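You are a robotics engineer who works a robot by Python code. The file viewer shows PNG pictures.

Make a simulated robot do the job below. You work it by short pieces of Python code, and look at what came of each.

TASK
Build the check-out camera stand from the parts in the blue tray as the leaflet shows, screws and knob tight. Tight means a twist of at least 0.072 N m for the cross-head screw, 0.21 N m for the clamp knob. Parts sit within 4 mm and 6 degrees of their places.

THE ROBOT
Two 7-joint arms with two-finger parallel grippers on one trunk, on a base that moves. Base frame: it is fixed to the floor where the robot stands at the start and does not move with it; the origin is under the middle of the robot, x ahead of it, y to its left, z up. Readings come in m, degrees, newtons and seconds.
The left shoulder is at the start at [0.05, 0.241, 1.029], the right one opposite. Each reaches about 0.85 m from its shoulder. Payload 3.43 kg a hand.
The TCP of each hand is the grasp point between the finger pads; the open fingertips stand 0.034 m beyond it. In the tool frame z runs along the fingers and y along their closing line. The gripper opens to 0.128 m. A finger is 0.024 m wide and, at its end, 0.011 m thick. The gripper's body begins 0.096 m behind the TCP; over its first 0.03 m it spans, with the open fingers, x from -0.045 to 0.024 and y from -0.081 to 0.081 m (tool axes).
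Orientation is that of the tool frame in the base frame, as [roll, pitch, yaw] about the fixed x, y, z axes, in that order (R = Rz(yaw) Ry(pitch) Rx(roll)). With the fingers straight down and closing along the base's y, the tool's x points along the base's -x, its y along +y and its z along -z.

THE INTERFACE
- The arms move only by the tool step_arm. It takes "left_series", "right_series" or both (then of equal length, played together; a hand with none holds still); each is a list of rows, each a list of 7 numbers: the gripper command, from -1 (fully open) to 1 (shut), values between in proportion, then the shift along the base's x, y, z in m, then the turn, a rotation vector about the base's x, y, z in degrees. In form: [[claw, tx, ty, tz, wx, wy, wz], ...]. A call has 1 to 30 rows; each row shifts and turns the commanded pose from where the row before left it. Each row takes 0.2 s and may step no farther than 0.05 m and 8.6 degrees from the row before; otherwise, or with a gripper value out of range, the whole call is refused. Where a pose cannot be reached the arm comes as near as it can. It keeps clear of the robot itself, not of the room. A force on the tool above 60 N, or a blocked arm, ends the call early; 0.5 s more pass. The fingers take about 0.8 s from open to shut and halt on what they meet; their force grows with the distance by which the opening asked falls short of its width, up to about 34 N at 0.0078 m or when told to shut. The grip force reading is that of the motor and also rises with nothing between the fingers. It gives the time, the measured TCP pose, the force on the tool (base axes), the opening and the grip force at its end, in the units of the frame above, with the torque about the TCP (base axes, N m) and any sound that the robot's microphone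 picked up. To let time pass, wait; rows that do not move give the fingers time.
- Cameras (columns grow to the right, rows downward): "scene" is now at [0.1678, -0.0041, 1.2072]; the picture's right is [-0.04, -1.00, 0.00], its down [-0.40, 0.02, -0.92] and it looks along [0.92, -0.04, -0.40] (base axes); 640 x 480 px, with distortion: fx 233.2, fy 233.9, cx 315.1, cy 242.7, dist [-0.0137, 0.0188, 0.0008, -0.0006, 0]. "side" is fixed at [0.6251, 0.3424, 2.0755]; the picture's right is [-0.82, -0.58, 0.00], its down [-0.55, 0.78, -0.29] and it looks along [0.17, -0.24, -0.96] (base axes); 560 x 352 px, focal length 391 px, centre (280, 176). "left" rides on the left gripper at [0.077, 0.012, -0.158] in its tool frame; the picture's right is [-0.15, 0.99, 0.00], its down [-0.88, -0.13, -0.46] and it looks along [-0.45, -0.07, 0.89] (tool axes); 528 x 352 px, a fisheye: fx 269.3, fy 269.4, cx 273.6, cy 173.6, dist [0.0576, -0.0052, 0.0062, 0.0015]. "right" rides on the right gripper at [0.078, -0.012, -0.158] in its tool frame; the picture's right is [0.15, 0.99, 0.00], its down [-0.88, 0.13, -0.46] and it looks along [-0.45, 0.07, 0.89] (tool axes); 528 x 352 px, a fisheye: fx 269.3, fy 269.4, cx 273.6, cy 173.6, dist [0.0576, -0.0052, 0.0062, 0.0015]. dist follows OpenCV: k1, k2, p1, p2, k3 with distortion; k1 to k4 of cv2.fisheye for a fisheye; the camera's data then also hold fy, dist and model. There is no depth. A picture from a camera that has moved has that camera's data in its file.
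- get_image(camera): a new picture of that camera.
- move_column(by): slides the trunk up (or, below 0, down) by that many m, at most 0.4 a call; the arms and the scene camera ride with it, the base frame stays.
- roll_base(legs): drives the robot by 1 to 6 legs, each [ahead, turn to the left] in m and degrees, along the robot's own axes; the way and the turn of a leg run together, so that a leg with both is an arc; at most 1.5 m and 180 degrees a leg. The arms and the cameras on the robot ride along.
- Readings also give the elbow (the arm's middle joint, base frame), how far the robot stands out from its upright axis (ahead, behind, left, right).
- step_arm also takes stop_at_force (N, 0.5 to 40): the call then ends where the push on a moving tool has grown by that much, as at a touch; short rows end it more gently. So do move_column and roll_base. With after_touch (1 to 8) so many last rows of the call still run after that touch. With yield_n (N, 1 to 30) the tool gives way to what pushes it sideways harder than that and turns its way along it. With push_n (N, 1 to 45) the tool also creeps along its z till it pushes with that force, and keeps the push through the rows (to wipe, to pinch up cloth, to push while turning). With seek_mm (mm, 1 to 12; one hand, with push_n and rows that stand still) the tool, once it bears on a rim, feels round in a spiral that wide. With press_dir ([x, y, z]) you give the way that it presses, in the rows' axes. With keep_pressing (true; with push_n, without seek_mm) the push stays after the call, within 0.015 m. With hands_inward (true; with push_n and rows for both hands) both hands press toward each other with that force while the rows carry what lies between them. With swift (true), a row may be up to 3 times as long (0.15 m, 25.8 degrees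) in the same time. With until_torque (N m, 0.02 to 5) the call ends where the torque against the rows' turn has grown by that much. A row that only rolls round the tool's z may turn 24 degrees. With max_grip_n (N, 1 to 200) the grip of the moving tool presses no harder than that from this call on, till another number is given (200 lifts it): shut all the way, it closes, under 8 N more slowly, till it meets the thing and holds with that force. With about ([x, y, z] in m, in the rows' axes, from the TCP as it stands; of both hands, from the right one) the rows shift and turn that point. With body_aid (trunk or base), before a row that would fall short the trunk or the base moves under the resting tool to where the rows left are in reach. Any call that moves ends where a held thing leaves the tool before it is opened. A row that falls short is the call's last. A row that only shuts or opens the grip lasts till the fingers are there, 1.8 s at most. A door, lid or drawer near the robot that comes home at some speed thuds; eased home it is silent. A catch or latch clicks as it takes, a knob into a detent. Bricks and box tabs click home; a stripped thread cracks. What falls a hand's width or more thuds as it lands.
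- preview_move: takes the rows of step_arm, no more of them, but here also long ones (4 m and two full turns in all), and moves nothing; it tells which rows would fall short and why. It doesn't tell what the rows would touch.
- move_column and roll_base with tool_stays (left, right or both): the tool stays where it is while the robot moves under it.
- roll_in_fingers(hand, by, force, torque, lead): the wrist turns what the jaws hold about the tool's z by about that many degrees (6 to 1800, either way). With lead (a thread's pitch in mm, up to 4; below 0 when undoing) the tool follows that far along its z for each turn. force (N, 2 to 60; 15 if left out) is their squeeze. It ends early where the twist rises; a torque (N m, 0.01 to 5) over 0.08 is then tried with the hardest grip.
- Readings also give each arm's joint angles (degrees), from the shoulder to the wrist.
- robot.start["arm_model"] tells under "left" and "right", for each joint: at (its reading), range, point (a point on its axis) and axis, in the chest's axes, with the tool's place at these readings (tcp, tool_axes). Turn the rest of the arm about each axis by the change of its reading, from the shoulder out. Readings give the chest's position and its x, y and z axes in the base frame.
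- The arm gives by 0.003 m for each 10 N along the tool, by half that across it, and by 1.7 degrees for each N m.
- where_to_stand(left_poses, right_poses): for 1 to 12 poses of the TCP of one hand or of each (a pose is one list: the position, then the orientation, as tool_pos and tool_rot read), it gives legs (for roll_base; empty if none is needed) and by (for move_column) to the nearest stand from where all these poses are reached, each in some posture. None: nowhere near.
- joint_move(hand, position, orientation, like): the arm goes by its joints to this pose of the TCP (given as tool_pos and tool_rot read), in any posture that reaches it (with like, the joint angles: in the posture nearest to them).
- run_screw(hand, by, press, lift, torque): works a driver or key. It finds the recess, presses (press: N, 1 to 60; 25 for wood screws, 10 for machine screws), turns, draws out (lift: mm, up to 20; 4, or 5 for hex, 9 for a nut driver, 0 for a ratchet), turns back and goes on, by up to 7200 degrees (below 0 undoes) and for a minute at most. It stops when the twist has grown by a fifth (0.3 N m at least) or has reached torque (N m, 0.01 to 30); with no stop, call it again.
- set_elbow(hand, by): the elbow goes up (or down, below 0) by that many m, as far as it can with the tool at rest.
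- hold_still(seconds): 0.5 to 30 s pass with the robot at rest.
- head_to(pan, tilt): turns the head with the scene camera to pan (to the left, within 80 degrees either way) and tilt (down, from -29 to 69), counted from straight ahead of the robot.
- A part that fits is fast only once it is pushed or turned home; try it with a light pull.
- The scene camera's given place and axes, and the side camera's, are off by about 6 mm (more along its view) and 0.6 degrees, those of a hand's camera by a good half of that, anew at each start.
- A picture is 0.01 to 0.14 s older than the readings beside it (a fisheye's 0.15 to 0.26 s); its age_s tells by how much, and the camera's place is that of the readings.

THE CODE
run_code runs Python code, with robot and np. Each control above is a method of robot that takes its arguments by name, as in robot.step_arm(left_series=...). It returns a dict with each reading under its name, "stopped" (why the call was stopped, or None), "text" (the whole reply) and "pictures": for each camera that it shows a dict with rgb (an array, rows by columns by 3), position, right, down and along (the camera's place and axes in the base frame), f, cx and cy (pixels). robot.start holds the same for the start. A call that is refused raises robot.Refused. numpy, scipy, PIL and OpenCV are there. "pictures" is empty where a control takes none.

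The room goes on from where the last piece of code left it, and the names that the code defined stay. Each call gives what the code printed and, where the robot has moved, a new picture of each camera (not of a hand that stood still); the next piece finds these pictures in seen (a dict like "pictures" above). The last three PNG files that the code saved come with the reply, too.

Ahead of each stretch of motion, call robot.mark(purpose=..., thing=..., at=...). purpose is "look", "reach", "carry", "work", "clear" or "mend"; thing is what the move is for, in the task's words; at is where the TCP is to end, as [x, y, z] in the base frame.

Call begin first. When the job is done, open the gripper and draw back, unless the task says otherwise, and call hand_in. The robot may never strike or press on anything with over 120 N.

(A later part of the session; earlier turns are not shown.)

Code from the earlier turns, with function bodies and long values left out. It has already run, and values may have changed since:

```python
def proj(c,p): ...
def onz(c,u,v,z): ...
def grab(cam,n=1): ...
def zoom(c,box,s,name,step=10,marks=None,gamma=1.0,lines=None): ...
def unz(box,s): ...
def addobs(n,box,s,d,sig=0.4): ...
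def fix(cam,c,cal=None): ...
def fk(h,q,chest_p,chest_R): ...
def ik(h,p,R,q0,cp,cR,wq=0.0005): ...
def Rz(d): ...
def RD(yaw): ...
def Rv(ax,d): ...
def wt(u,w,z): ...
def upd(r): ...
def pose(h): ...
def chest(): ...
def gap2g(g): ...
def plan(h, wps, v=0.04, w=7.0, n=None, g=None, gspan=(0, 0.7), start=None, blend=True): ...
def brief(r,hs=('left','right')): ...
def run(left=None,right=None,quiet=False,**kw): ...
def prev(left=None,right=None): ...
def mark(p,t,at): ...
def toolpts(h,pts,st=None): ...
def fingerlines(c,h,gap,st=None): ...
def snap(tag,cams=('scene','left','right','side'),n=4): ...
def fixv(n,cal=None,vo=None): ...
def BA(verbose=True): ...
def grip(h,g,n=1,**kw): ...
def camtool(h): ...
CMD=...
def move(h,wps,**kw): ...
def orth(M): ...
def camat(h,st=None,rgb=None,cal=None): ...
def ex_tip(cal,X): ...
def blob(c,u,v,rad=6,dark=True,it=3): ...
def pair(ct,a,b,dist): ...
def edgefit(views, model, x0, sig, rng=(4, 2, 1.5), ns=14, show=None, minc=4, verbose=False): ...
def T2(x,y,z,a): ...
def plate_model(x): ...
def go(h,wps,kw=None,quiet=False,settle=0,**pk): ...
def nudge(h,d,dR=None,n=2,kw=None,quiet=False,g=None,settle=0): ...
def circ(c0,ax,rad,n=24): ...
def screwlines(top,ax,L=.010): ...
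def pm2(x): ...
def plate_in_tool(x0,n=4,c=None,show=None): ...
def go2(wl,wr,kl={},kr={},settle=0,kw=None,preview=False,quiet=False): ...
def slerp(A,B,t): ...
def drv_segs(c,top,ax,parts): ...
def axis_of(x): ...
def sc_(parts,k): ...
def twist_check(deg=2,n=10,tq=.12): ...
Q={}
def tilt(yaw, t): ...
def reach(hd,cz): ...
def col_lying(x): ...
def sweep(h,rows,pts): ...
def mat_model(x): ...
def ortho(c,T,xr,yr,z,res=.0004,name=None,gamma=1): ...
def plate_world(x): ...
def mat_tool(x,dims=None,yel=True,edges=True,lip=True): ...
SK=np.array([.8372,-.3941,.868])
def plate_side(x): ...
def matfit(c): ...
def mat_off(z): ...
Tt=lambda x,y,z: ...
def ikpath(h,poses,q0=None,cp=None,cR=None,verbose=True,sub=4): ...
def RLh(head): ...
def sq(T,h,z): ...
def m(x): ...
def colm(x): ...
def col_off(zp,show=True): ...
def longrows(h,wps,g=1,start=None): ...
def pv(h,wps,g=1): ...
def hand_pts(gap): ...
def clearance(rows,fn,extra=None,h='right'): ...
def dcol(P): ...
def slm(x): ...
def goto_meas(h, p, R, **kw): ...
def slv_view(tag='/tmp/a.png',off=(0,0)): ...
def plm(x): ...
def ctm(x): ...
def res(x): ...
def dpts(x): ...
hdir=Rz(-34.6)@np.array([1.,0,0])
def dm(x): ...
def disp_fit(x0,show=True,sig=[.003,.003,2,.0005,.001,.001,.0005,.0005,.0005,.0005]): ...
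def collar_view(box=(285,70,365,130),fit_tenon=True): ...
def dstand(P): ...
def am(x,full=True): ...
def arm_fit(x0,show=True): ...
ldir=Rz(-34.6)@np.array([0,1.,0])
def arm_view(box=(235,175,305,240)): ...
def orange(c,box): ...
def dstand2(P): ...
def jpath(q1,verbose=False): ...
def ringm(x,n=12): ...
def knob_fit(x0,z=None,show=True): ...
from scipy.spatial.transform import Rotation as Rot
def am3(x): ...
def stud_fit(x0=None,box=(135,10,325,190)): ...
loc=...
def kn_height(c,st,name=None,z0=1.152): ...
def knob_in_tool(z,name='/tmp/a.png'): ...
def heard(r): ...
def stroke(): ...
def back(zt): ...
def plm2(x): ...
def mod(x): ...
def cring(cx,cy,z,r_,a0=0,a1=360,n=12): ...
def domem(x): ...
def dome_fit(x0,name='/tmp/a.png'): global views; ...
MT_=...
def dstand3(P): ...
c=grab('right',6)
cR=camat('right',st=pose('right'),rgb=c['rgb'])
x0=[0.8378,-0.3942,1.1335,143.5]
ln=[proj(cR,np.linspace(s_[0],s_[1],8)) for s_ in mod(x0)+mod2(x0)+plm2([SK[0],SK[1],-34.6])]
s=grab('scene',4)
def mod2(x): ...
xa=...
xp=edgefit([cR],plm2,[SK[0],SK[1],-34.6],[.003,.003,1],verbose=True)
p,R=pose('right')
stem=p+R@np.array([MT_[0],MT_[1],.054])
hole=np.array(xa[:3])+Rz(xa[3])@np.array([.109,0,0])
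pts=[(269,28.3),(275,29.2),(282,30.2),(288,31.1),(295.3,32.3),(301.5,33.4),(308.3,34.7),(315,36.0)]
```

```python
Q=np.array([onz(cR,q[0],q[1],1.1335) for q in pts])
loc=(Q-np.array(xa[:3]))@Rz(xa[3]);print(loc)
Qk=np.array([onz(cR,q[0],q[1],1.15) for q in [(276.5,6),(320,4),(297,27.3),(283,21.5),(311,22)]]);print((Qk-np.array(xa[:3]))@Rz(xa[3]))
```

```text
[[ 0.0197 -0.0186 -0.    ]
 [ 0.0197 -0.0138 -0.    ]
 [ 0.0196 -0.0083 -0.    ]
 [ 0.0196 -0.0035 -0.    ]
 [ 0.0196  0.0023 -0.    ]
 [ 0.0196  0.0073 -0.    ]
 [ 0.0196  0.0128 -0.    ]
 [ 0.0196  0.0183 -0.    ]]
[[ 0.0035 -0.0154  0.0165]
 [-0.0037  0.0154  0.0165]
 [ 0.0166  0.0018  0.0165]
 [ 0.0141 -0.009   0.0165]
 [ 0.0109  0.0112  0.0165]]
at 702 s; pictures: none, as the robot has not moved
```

```python
mark('carry','camera dome',[0.7491,-0.3300,1.1715])
r=nudge('right',[-0.0002,0,-0.009],n=2,settle=2)
p,R=pose('right');stem=p+R@np.array([MT_[0],MT_[1],.054]);hole2=hole+R@np.array([.0004,0,0]);print('diff tool',R.T@(hole2-stem))
d=hole2-stem
if np.linalg.norm(d[:2])<0.0013:
    r=nudge('right',[d[0]*.5,d[1]*.5,-0.021],n=7,kw=dict(stop_at_force=6));print(heard(r))
    p,R=pose('right');print(p)
```

```text
t 703.0
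right: p [0.7501, -0.3287, 1.1924] tw [ 0.8086 -0.1299  1.1924] rot [179.8, -0.2, -35.9] F [0.4, -0.1, -0.3] T [-0.01, 0.02, 0.01] gap 0.0402 gf 34.6
   q [59.6, 134.6, -50.9, 92.7, -68.0, 104.2, 23.6] elbow [0.4722, -0.2482, 1.3481]
right joints allow a turn about the tool's z of: [160.0, -200.0]
stops so far: 1
diff tool [-0.0001  0.0018  0.0049]
at 703 s; pictures: scene, right, side
```

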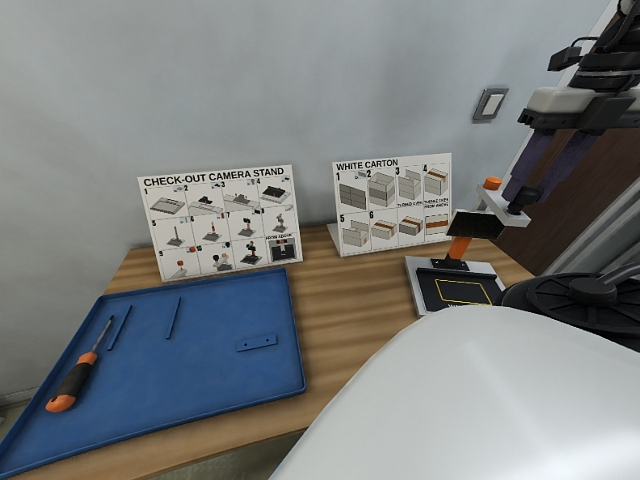

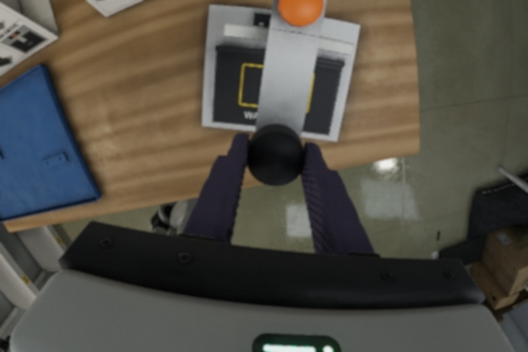

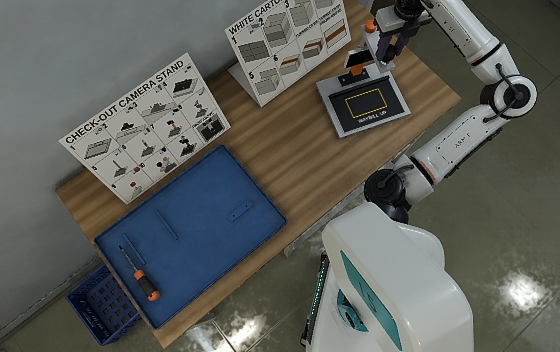

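```python
c=grab('right',6);cR=camat('right',st=pose('right'),rgb=c['rgb'])
xb=edgefit([cR],mod2,xa,[.002,.002,.0001,1,.001],rng=(3,2,1.5),verbose=True,show={0:((230,0,350,150),6,'a.png',1.6)})
print(xb)
p,R=pose('right');stem=p+R@np.array([MT_[0],MT_[1],.054]);holeb=np.array(xb[:3])+Rz(xb[3])@np.array([.1086,0,0]);print(holeb,R.T@(holeb-stem))
```

```text
n 46 med px 0.10896194270839467
[  0.8374  -0.3949   1.1335 143.8709   0.0198]
[ 0.7496 -0.3309  1.1335] [-0.0001  0.0014  0.0049]
at 703 s; pictures: a.png
```

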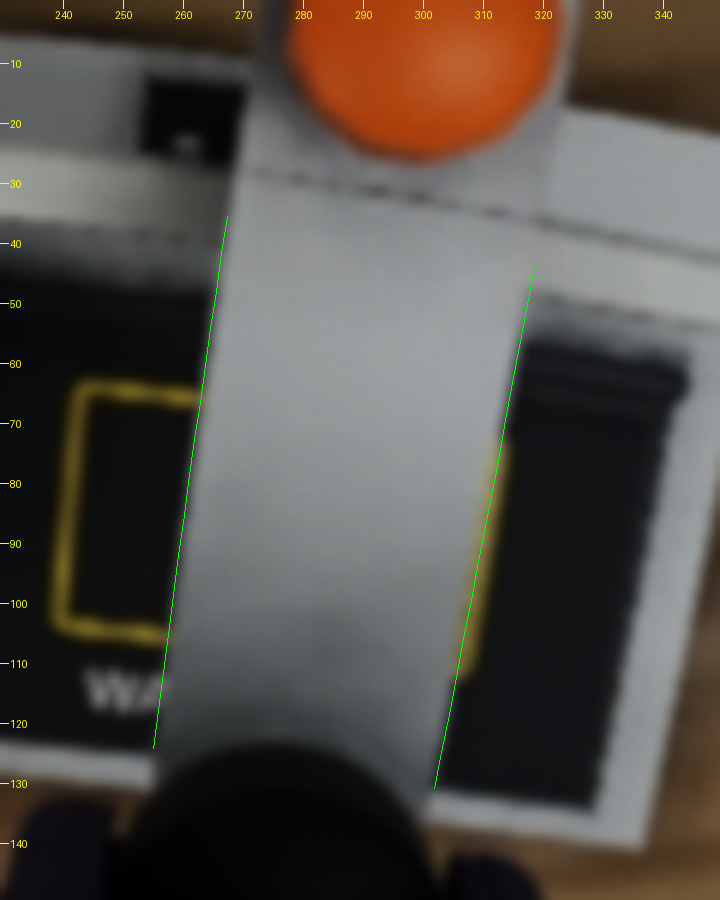

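```python
p0,R0=CMD['right'];sh=R@np.array([0,.0017,0]);sh[2]=0
r=go('right',[(p0+sh+[0,0,-.003],R0),(p0+sh+[0,0,-.023],R0)],n=9,kw=dict(stop_at_force=6));print(heard(r));print(r['text'])
```

```text
t 705.1
right: p [0.7481, -0.3298, 1.1701] tw [ 0.8069 -0.1315  1.1701] rot [179.8, 0.1, -35.8] F [-1.2, 0.9, -0.7] T [0.04, 0.02, 0.04] gap 0.0402 gf 34.0
   q [61.6, 134.8, -55.2, 95.1, -69.0, 101.2, 23.8] elbow [0.4663, -0.2497, 1.3378]
right joints allow a turn about the tool's z of: [160.0, -200.0]
stops so far: 1
[]
t: 705.1
left_tool_pos: [0.6659, 0.8197, 1.1248]
left_tool_rot: [152.2, -89.9, 30.9]
left_wrist_force: [-0.9, -0.8, -0.6]
left_wrist_torque: [-0.04, 0.01, 0.01]
left_finger_gap: 0.0506
left_grasp_force: 0.1
left_joint angles: [-48.0, 45.3, 52.7, 118.7, 133.5, -27.0, 111.7]
left_elbow: [0.1787, 0.6503, 1.0839]
right_tool_pos: [0.7481, -0.3298, 1.1701]
right_tool_rot: [179.8, 0.1, -35.8]
right_wrist_force: [-1.2, 0.9, -0.7]
right_wrist_torque: [0.04, 0.02, 0.04]
right_finger_gap: 0.0402
right_grasp_force: 34.0
right_joint angles: [61.6, 134.8, -55.2, 95.1, -69.0, 101.2, 23.8]
right_elbow: [0.4663, -0.2497, 1.3378]
right joints allow a turn about the tool's z of: [160.0, -200.0]
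trunk travel left (down, up): [-0.404, -0.002]
robot x, y, heading: [0.4258, 0.2393, 19.6]
stands out: [0.465, 0.28, 0.588, 0.722]
chest position: [0.4259, 0.2379, 1.2324]
chest axes: [[0.942, 0.3357, 0.0001], [-0.3357, 0.942, -0.0002], [-0.0002, 0.0001, 1.0]]
head pan, tilt: [-47.0, 39.9]
stops so far: 1
at 705 s; pictures: scene, right, left, side
```

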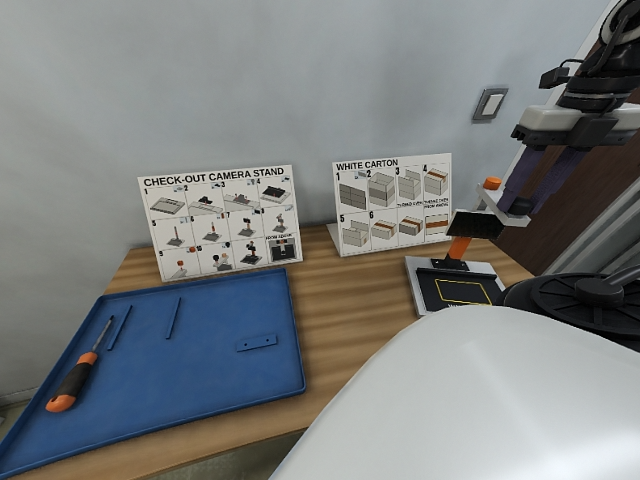

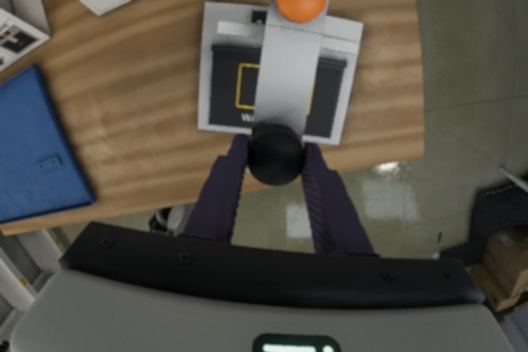

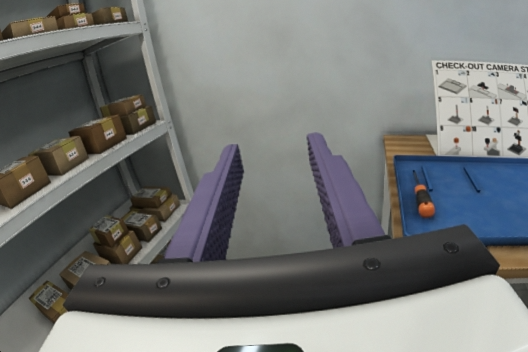

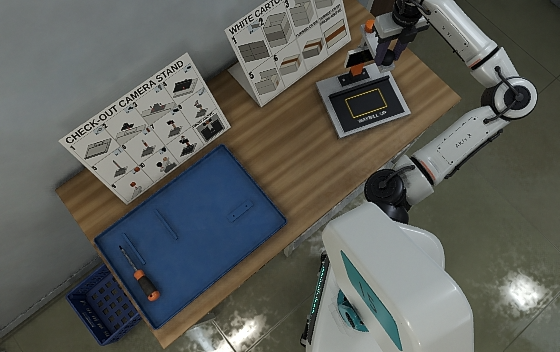

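```python
mark('work','camera dome',[0.7485,-0.3302,1.167])
r=nudge('right',[0.0005,-0.0005,-0.009],n=9,kw=dict(stop_at_force=7));print(heard(r))
s=grab('scene',4);zoom(s,(440,140,580,280),7,'c.png',step=20,gamma=.6)
```

```text
t 707.3
right: p [0.7488, -0.3294, 1.1668] tw [ 0.8075 -0.1309  1.1668] rot [179.8, 0.2, -35.8] F [-4.1, 4.5, -2.9] T [0.0, 0.1, -0.01] gap 0.0402 gf 34.4
   q [61.7, 134.8, -56.0, 95.3, -69.1, 100.7, 23.7] elbow [0.465, -0.2512, 1.3375]
right joints allow a turn about the tool's z of: [160.0, -200.0]
heard: snap
stops so far: 1
stopped in row 9 (right hand): the force on the tool changed by as much as was asked; the commanded pose now lies on the row's line, as far along as the tool got
['heard: snap', "stopped in row 9 (right hand): the force on the tool changed by as much as was asked; the commanded pose now lies on the row's line, as far along as the tool got"]
at 707 s; pictures: scene, right, left, side, c.png
```

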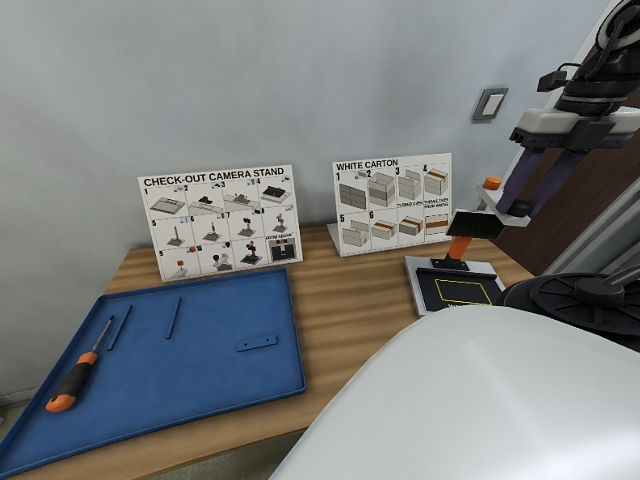

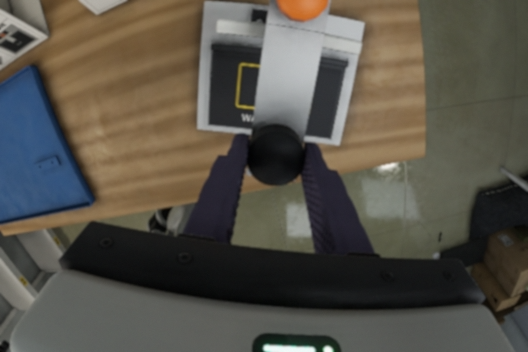

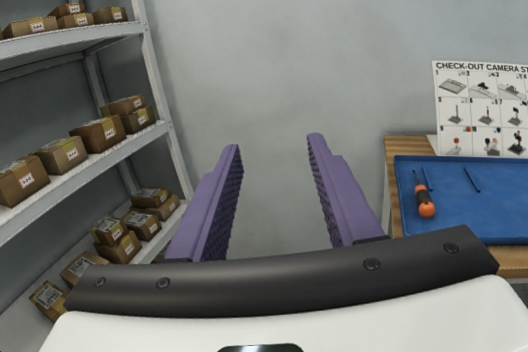

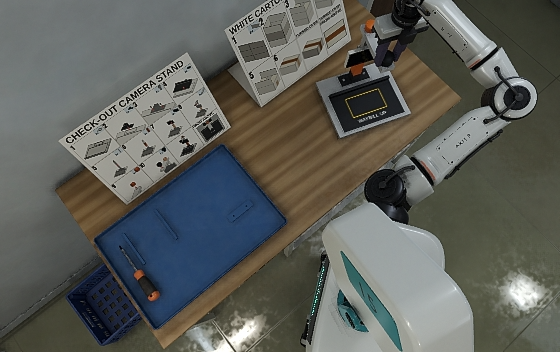

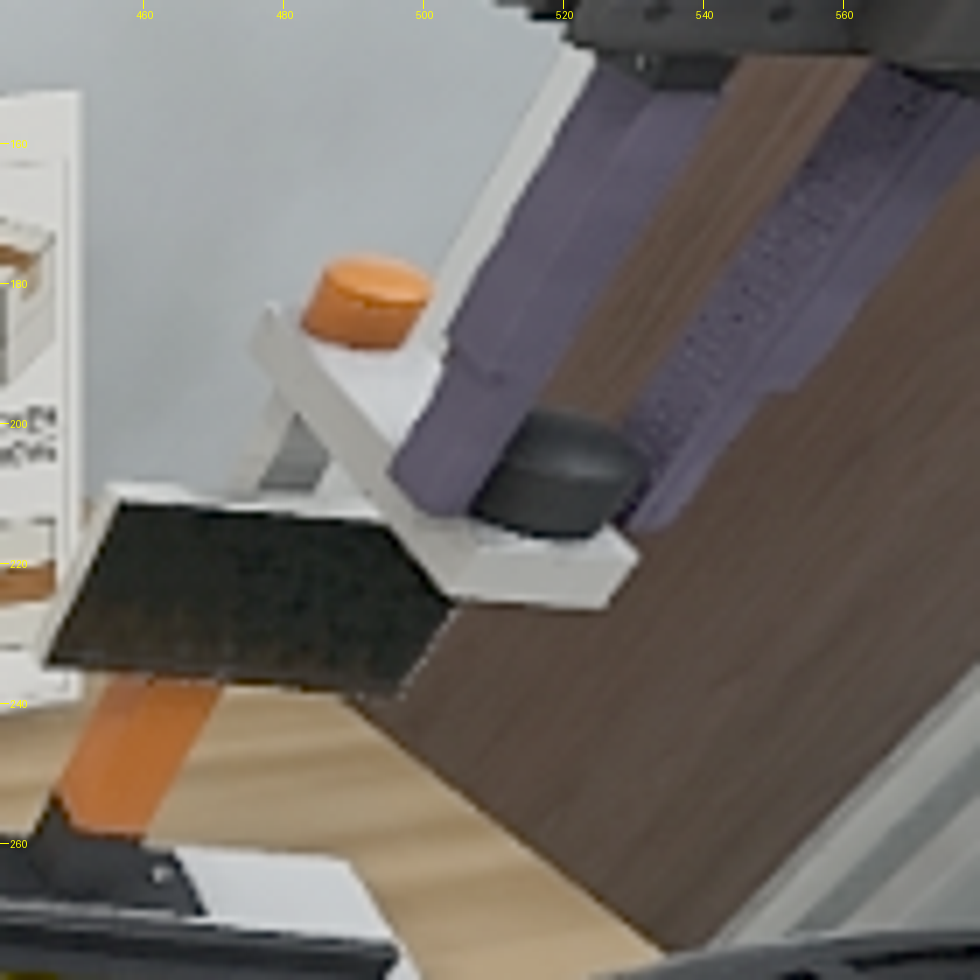

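```python
def meas_arm(show=True):
    c=grab('right',6);cR=camat('right',st=pose('right'),rgb=c['rgb'])
    x=edgefit([cR],mod2,xb,[.002,.002,.0001,1.5,.001],rng=(4,2,1.5),verbose=True,show={0:((190,0,380,190),5,'a.png',1.4)} if show else None)
    xp=edgefit([cR],plm2,[0.8382,-0.3948,-34.76],[.003,.003,1],verbose=True)
    hole=np.array(x[:3])+Rz(x[3])@np.array([.109,0,0])
    Rp=Rz(xp[2]);o=np.array([xp[0],xp[1],.868])
    print('arm',x,'plate',xp,'dyaw',x[3]-180-xp[2]);print('axis in plate',Rp.T@(x[:3]-o),'hole in plate',Rp.T@(hole-o))
    p,R=pose('right');print('dome in plate',Rp.T@(p+R@np.array([MT_[0],MT_[1],.03])-o))
    return x,xp
xc,xp=meas_arm()
r=robot.get_image(camera='right');print(CMD['right'][0],pose('right')[0],hdir,ldir)
```

```text
n 56 med px 0.10474221400613483
n 32 med px 0.15197368348948104
arm [  0.8376  -0.3945   1.1335 143.8467   0.02  ] plate [  0.838   -0.3929 -34.8566] dyaw -1.2967274456444358
axis in plate [ 0.0006 -0.0015  0.2655] hole in plate [-0.1083  0.0009  0.2655]
dome in plate [-0.1088  0.0006  0.2688]
[ 0.7486 -0.3299  1.1668] [ 0.7488 -0.3294  1.1668] [ 0.8231 -0.5678  0.    ] [0.5678 0.8231 0.    ]
at 707 s; pictures: a.png
```

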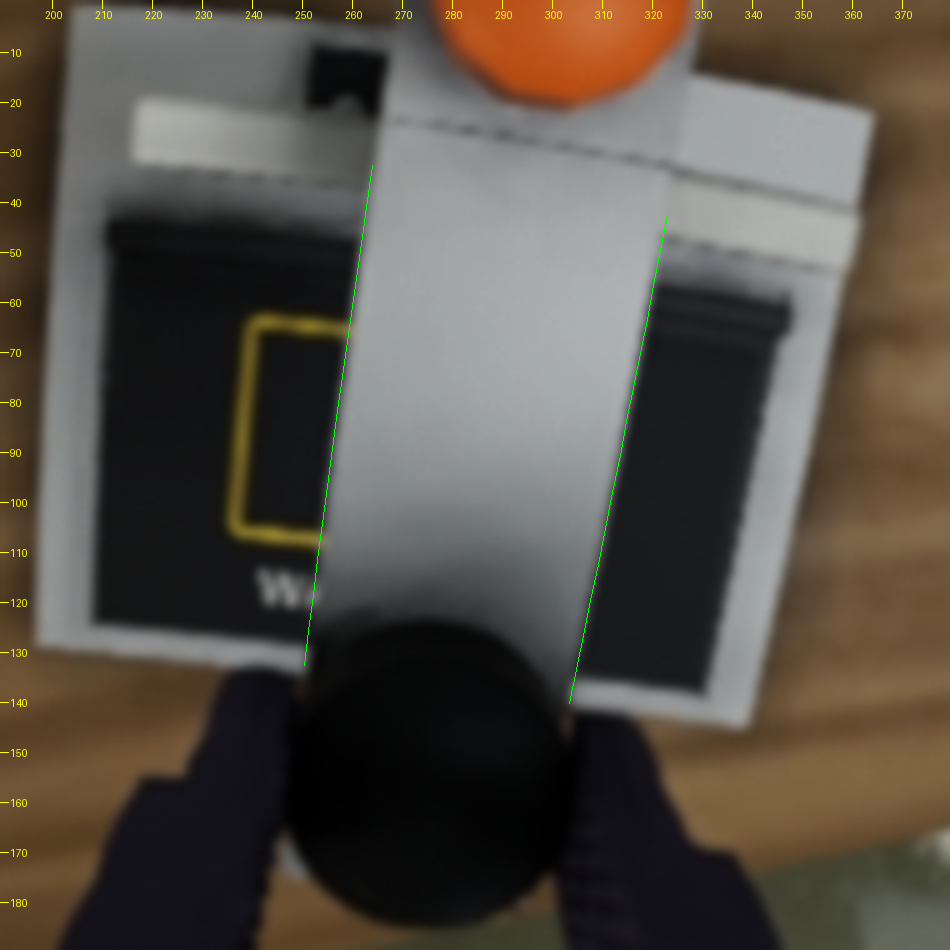

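```python
mark('work','camera arm (straighten)',pose('right')[0]-ldir*.002)
r=nudge('right',-hdir*.0008-ldir*.0015+np.array([0,0,-.0015]),n=3,settle=3);print(heard(r))
F=np.array(r['right_wrist_force']);print('F back,left,up',F@hdir,F@ldir,F[2])
xc,xp=meas_arm(False)
```

```text
t 708.6
right: p [0.7481, -0.3324, 1.1656] tw [ 0.8076 -0.134   1.1656] rot [-179.9, 0.0, -35.6] F [-0.1, 0.5, -2.9] T [0.18, 0.02, 0.05] gap 0.0402 gf 33.8
   q [61.9, 134.9, -56.1, 94.7, -69.1, 100.8, 23.0] elbow [0.4645, -0.2484, 1.3391]
right joints allow a turn about the tool's z of: [160.0, -200.0]
heard: pop
stops so far: 1
['heard: pop']
F back,left,up -0.36623550937999494 0.3547838097619108 -2.9
n 55 med px 0.08897294743397709
n 35 med px 0.09228889629227151
arm [  0.8369  -0.3956   1.1335 144.5357   0.0199] plate [  0.8388  -0.3934 -34.5299] dyaw -0.9344919731453416
axis in plate [-0.0003 -0.0029  0.2655] hole in plate [-0.1093 -0.0011  0.2655]
dome in plate [-0.1084 -0.0015  0.2676]
at 709 s; pictures: scene, right, left, side
```

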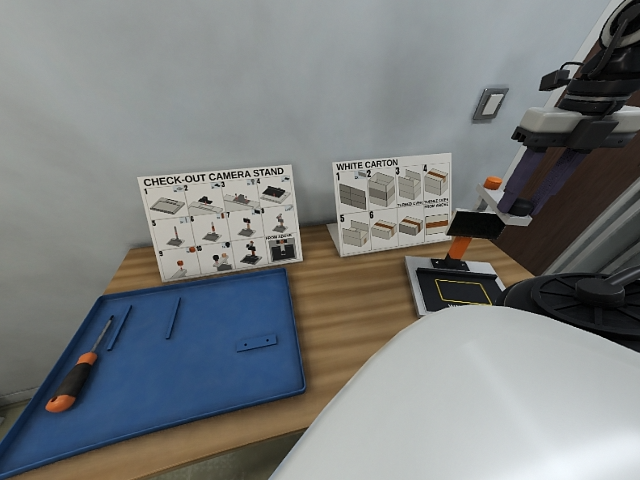

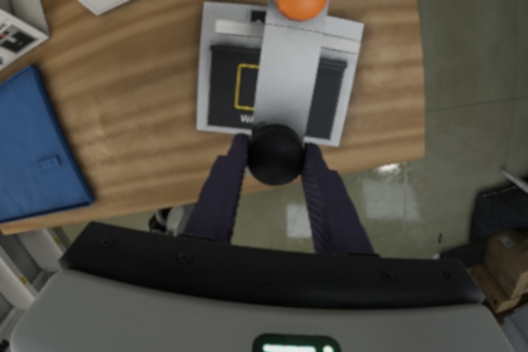

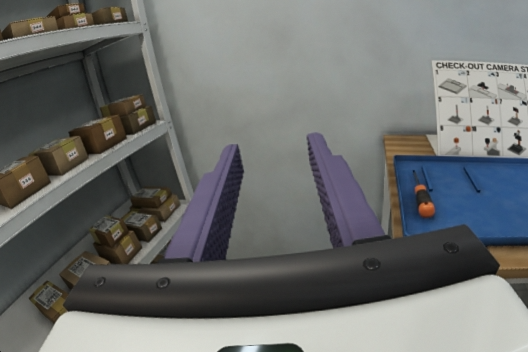

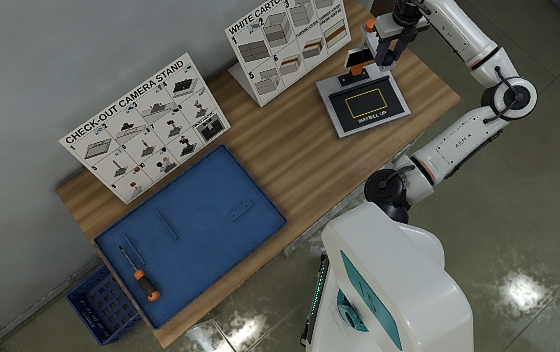

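```python
mark('mend','camera dome and column (press home)',pose('right')[0]+np.array([0,0,-.004]))
r=nudge('right',ldir*.0005+np.array([0,0,-.007]),n=8,kw=dict(stop_at_force=10));print(heard(r))
F=np.array(r['right_wrist_force']);print('F back,left,up',F@hdir,F@ldir,F[2])
xc,xp=meas_arm(False)
```

```text
t 710.8
right: p [0.7471, -0.3307, 1.1659] tw [ 0.8062 -0.1326  1.1659] rot [179.8, -0.2, -35.9] F [-1.6, 0.9, 0.3] T [0.04, 0.11, -0.01] gap 0.0402 gf 33.9
   q [61.9, 135.2, -56.2, 95.6, -69.1, 100.3, 23.7] elbow [0.4628, -0.246, 1.3388]
right joints allow a turn about the tool's z of: [160.0, -200.0]
stops so far: 1
stopped in row 8 (right hand): the force on the tool changed by as much as was asked; the commanded pose now lies on the row's line, as far along as the tool got
["stopped in row 8 (right hand): the force on the tool changed by as much as was asked; the commanded pose now lies on the row's line, as far along as the tool got"]
F back,left,up -1.8280775602028985 -0.16772726040396457 0.3
n 54 med px 0.1000404823810507
n 35 med px 0.09486450613286117
arm [  0.837   -0.3955   1.1335 144.3081   0.0199] plate [  0.8381  -0.3942 -34.5678] dyaw -1.1240626691085893
axis in plate [-0.0002 -0.0017  0.2655] hole in plate [-0.1092  0.0004  0.2655]
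dome in plate [-0.11    0.      0.2679]
at 711 s; pictures: scene, left, side
```

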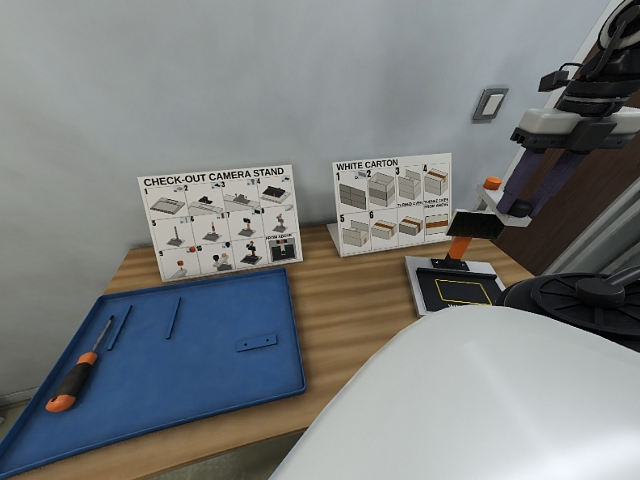

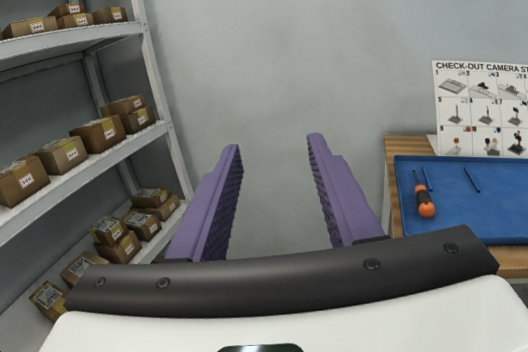

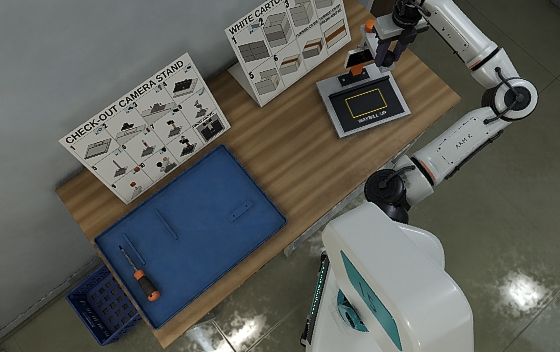

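```python
p0,R0=CMD['right'];print(p0)
KN=np.array([0.8373,-0.3952,0.])
wp=[(np.array([p0[0],p0[1],1.207]),R0),(KN+[0,0,1.207],R0),(KN+[0,0,1.192],R0)]
rows=plan('right',wp,start=CMD['right'],n=10)
print(prev(right=rows))
print(gap2g(.056))
s=grab('scene',4);cs=s
zoom(s,(440,140,580,280),7,'c.png',step=20,gamma=.6)
```

```text
[ 0.7471 -0.3307  1.1659]
10 rows: every row is in reach
None
0.125
at 711 s; pictures: scene, side, c.png
```

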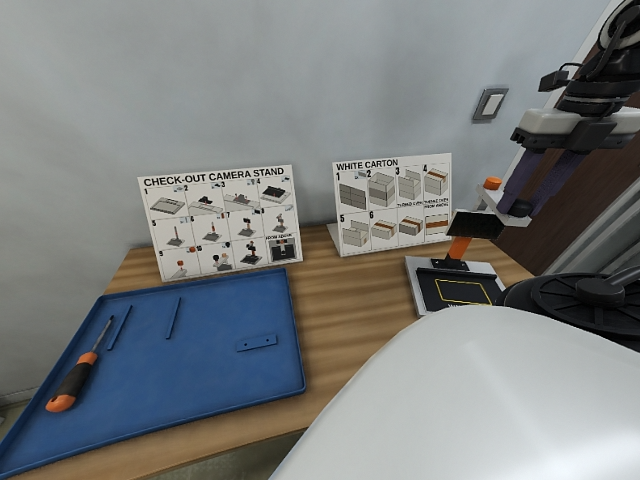

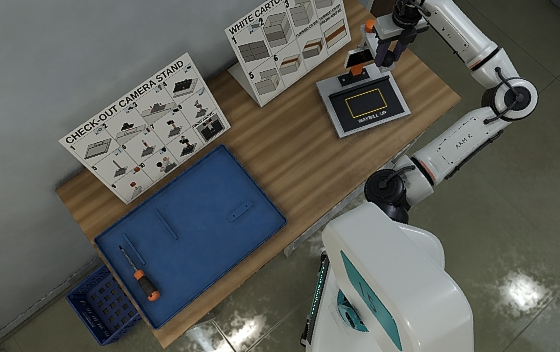

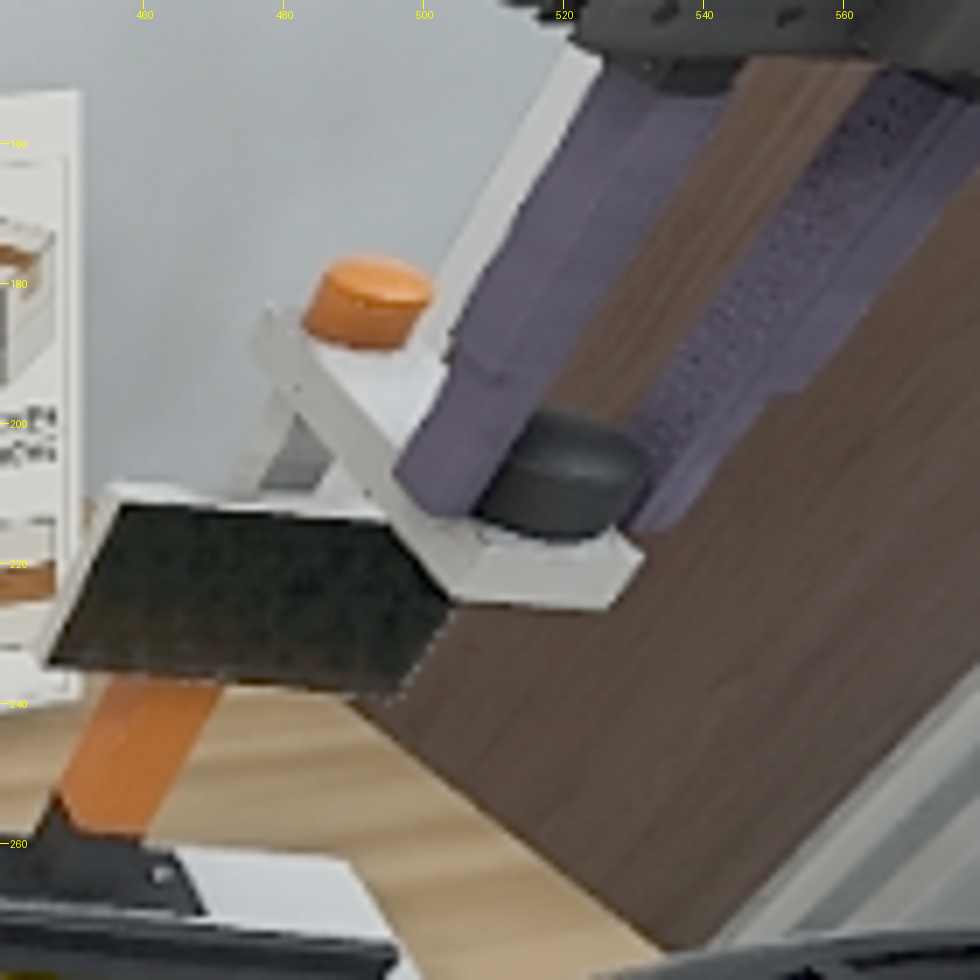

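```python
d=hdir*.0004
rows=[[1,float(d[0]),float(d[1]),0,0,0,0]]*2+[[1,0,0,0,0,0,0]]*7
r=run(right=rows,push_n=12);print(heard(r));CMD['right']=(pose('right')[0],CMD['right'][1])
F=np.array(r['right_wrist_force']);print('F back,left,up',F@hdir,F@ldir,F[2]);print(r['text'][-600:])
```

```text
t 712.8
right: p [0.7464, -0.3303, 1.1631] tw [ 0.8054 -0.1324  1.1631] rot [179.9, -0.6, -36.0] F [-4.7, 3.3, 13.8] T [0.0, 0.12, 0.08] gap 0.0402 gf 33.7
   q [62.2, 135.4, -56.7, 96.0, -69.3, 99.9, 23.6] elbow [0.4632, -0.2501, 1.3376]
right joints allow a turn about the tool's z of: [160.0, -200.0]
stops so far: 1
[]
F back,left,up -5.742625290787112 0.04748441441408161 13.8
ight_mean force: [-3.65, 2.87, 10.93]
right_wrist_torque: [0.0, 0.12, 0.08]
right_finger_gap: 0.0402
right_grasp_force: 33.7
right_joint angles: [62.2, 135.4, -56.7, 96.0, -69.3, 99.9, 23.6]
right_elbow: [0.4632, -0.2501, 1.3376]
right joints allow a turn about the tool's z of: [160.0, -200.0]
trunk travel left (down, up): [-0.404, -0.003]
robot x, y, heading: [0.4258, 0.2393, 19.6]
stands out: [0.464, 0.28, 0.589, 0.72]
chest position: [0.4246, 0.2392, 1.2324]
chest axes: [[0.942, 0.3357, 0.0006], [-0.3357, 0.942, -0.0018], [-0.0012, 0.0015, 1.0]]
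head pan, tilt: [-47.0, 39.9]
stops so far: 1
at 713 s; pictures: scene, left, side
```

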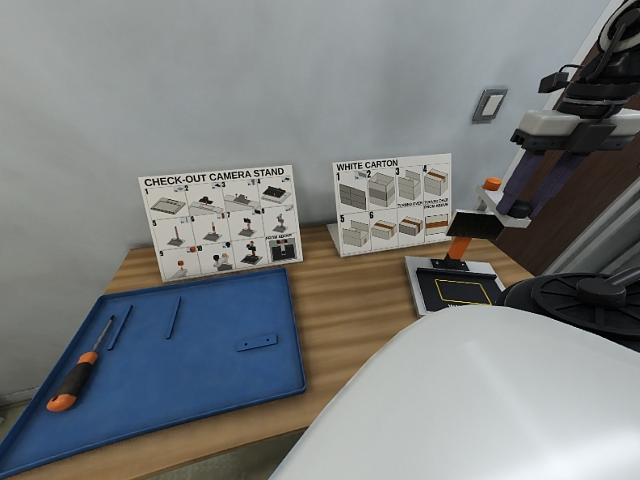

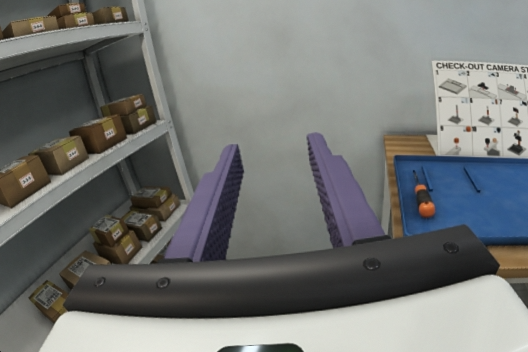

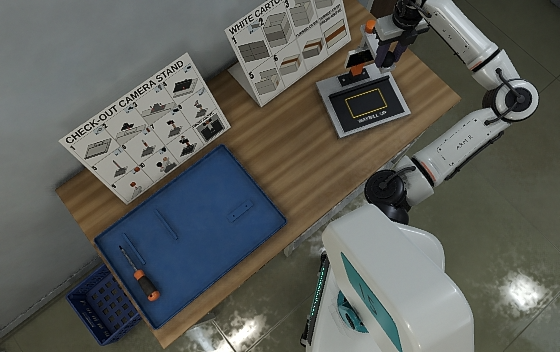

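```python
sd=grab('side',3)
try: sdc=fix('side',sd)
except Exception as e: print(e); sdc=sd
for q in [(55,187),(226,75)]:
    P_=onz(sdc,q[0],q[1],.86);print(P_,(P_-np.array([.8373,-.3952,.86]))@hdir,(P_-np.array([.8373,-.3952,.86]))@ldir)
sc=grab('scene',4)
try: scc=fix('scene',sc)
except Exception as e: print(e); scc=sc
for q in [(130,250),(310,226),(325,224)]:
    P_=onz(scc,q[0],q[1],.86);print(P_,(P_-np.array([.8373,-.3952,.86]))@hdir,(P_-np.array([.8373,-.3952,.86]))@ldir)
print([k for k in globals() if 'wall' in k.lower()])
# heights on the stand, from the scene picture
T=T2(.8373,-.3952,0,-35.7)
ln=[proj(scc,np.array([T(a,b,z) for a,b in [(.02,.02),(-.134,.02),(-.134,-.02)]])) for z in (1.131,1.115)]
ln+=[proj(scc,np.array([T(a,b,z) for a,b in [(-.025,.065),(-.025,-.065)]])) for z in (1.09,)]
zoom(sc,(440,140,580,280),7,'c.png',step=20,gamma=.6,lines=ln)
R0=Rz(0.2)@RD(-216) if False else RD(-215.7)
print(Rot.from_matrix(R0).as_euler('xyz',degrees=True))
rows=plan('right',[(np.array([.8373,-.3952,1.166]),R0),(np.array([.8373,-.3952,1.151]),R0)],start=CMD['right'],n=8)
prev(right=rows)
```

```text
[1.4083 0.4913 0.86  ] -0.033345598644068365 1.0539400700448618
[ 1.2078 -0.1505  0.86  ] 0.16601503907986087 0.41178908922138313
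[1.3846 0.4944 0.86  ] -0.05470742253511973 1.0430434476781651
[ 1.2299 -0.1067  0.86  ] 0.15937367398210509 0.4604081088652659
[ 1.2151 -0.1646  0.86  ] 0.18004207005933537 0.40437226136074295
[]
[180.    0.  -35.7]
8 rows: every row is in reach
at 713 s; pictures: scene, side, c.png
```

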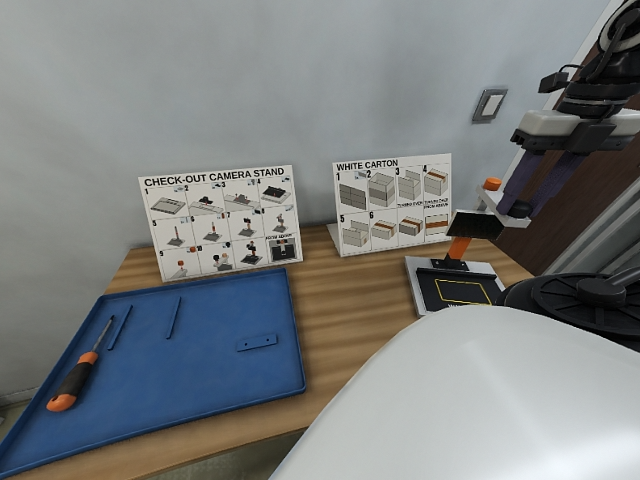

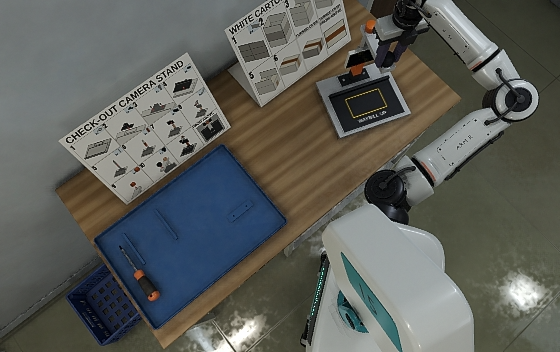

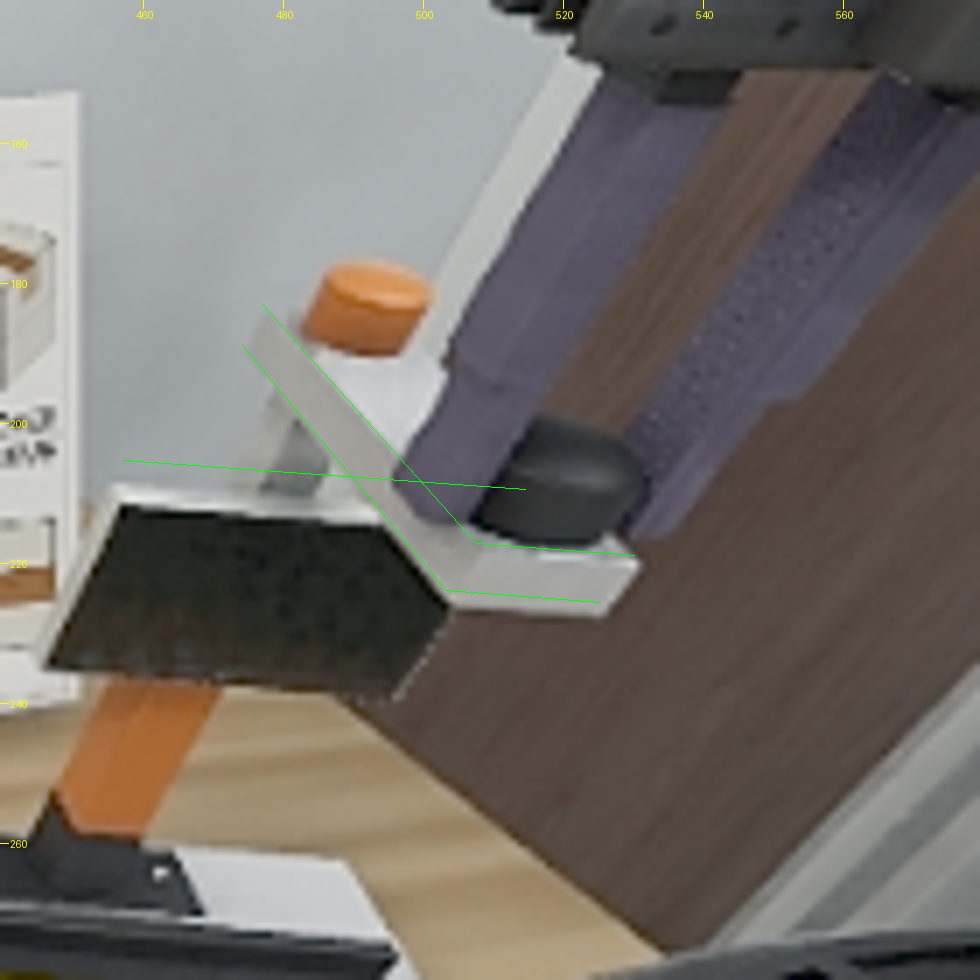

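```python
mark('mend','column (re-seat, by the arm hub)',[.8373,-.3952,1.150])
r=grip('right',gap2g(.062));print(heard(r))
CMD['right']=(pose('right')[0],CMD['right'][1])
r=go('right',[(np.array([.7700,-.3469,1.166]),R0),(np.array([.8200,-.3828,1.160]),R0),(np.array([.8370,-.3950,1.150]),R0)],n=7,settle=3,kw=dict(stop_at_force=8) if False else None);print(heard(r))
c=grab('right',6);cR=camat('right',st=pose('right'),rgb=c['rgb'])
ln=[proj(cR,np.linspace(s_[0],s_[1],8)) for s_ in mod([.837,-.3955,1.131,144.3])]
zoom(cR,(180,60,400,300),4,'b.png',step=10,gamma=.9,lines=ln)
```

```text
t 715.4
right: p [0.7459, -0.3286, 1.1703] tw [ 0.8045 -0.1309  1.1703] rot [179.9, -0.5, -35.9] F [0.2, -0.5, -0.1] T [-0.01, -0.05, 0.01] gap 0.0623 gf 0.1
   q [61.8, 135.6, -55.7, 95.6, -68.8, 100.5, 23.4] elbow [0.4605, -0.2486, 1.3441]
right joints allow a turn about the tool's z of: [160.0, -200.0]
stops so far: 1
[]
t 718.0
right: p [0.8395, -0.3958, 1.1379] tw [ 0.912  -0.1724  1.1379] rot [180.0, -0.2, -35.8] F [0.0, -0.3, 0.3] T [0.02, 0.0, 0.01] gap 0.0623 gf 0.0
   q [49.1, 116.0, -49.2, 67.5, -75.7, 98.8, 14.2] elbow [0.5716, -0.2695, 1.3247]
right joints allow a turn about the tool's z of: [160.0, -180.0]
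stops so far: 1
[]
at 718 s; pictures: scene, right, left, side, b.png
```

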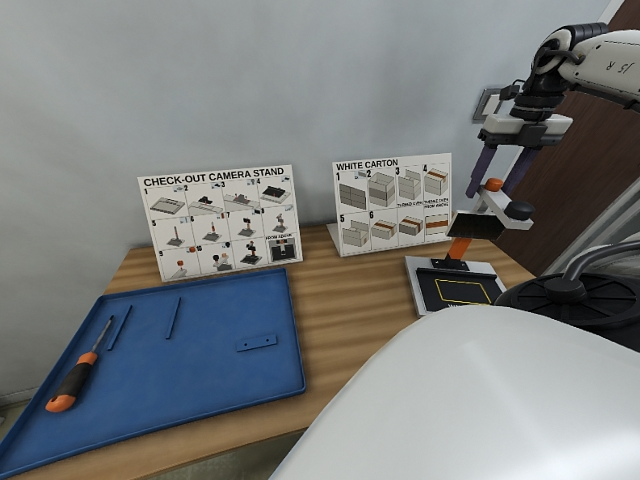

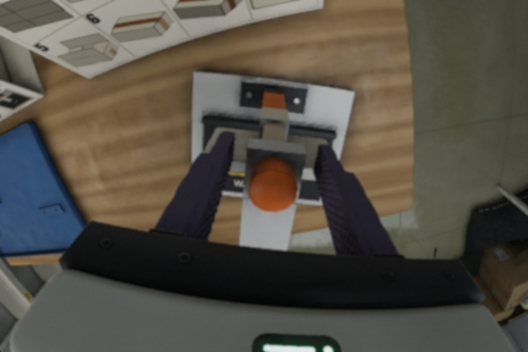

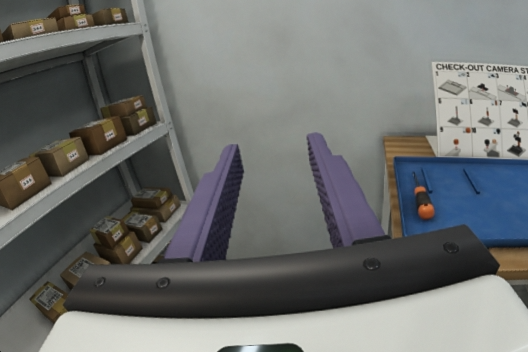

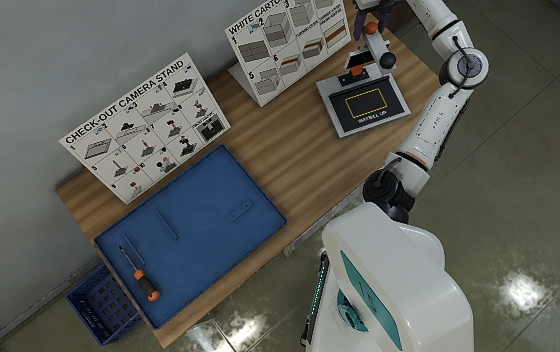

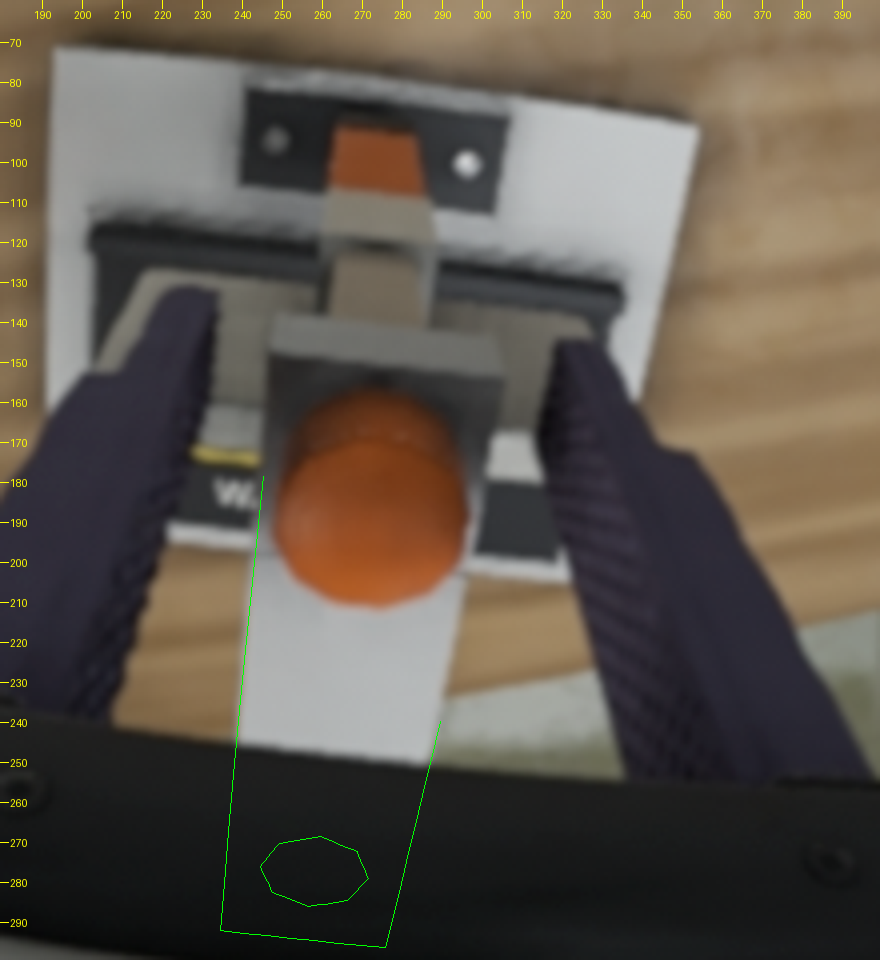

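```python
def mod3(x):
    R_=Rz(x[3]);o=np.array(x[:3]);T=lambda a,b,c_=0:o+R_@np.array([a,b,c_]);hw=.02
    return [(T(.022,-hw),T(.062,-hw)),(T(.024,hw),T(.062,hw)),(T(-.02,-hw),T(-.02,hw)),(T(-.018,-hw),T(.0,-hw)),(T(-.018,hw),T(0,hw))]
xh=edgefit([cR],mod3,[.837,-.3955,1.131,144.3],[.002,.002,.002,1],verbose=True);p,R=pose('right')
dl=R.T@(xh[:3]-p);print(xh,'hub in tool',dl)
CMD['right']=(p,R0)
if abs(dl[1])<.0016:
    r=grip('right',1,max_grip_n=20);print(heard(r))
    z0=pose('right')[0][2]
    r=nudge('right',[0,0,.009],n=4,settle=2);print(heard(r),'rose',pose('right')[0][2]-z0)
    s=grab('scene',4);zoom(s,(420,140,560,280),7,'c.png',step=20,gamma=.6)
```

```text
n 67 med px 0.10359478880233103
[  0.8374  -0.3943   1.1284 145.2108] hub in tool [-0.0026  0.      0.0095]
t 719.4
right: p [0.8397, -0.3958, 1.1379] tw [ 0.9122 -0.1724  1.1379] rot [179.9, -0.2, -35.8] F [0.7, -0.2, 0.6] T [0.0, -0.01, 0.07] gap 0.0399 gf 20.2
   q [49.2, 116.0, -49.2, 67.5, -75.7, 98.7, 14.1] elbow [0.5716, -0.2695, 1.3247]
right joints allow a turn about the tool's z of: [160.0, -180.0]
stops so far: 1
[]
t 720.7
right: p [0.8394, -0.3973, 1.1441] tw [ 0.9123 -0.1739  1.1441] rot [-179.9, -0.1, -35.6] F [0.1, 0.5, -4.8] T [0.02, -0.05, 0.01] gap 0.0395 gf 19.5
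   q [48.6, 116.0, -47.8, 66.6, -75.6, 99.8, 13.6] elbow [0.573, -0.2684, 1.3268]
right joints allow a turn about the tool's z of: [160.0, -180.0]
stops so far: 1
[] rose 0.006199999999999983
at 721 s; pictures: scene, right, left, side, c.png
```

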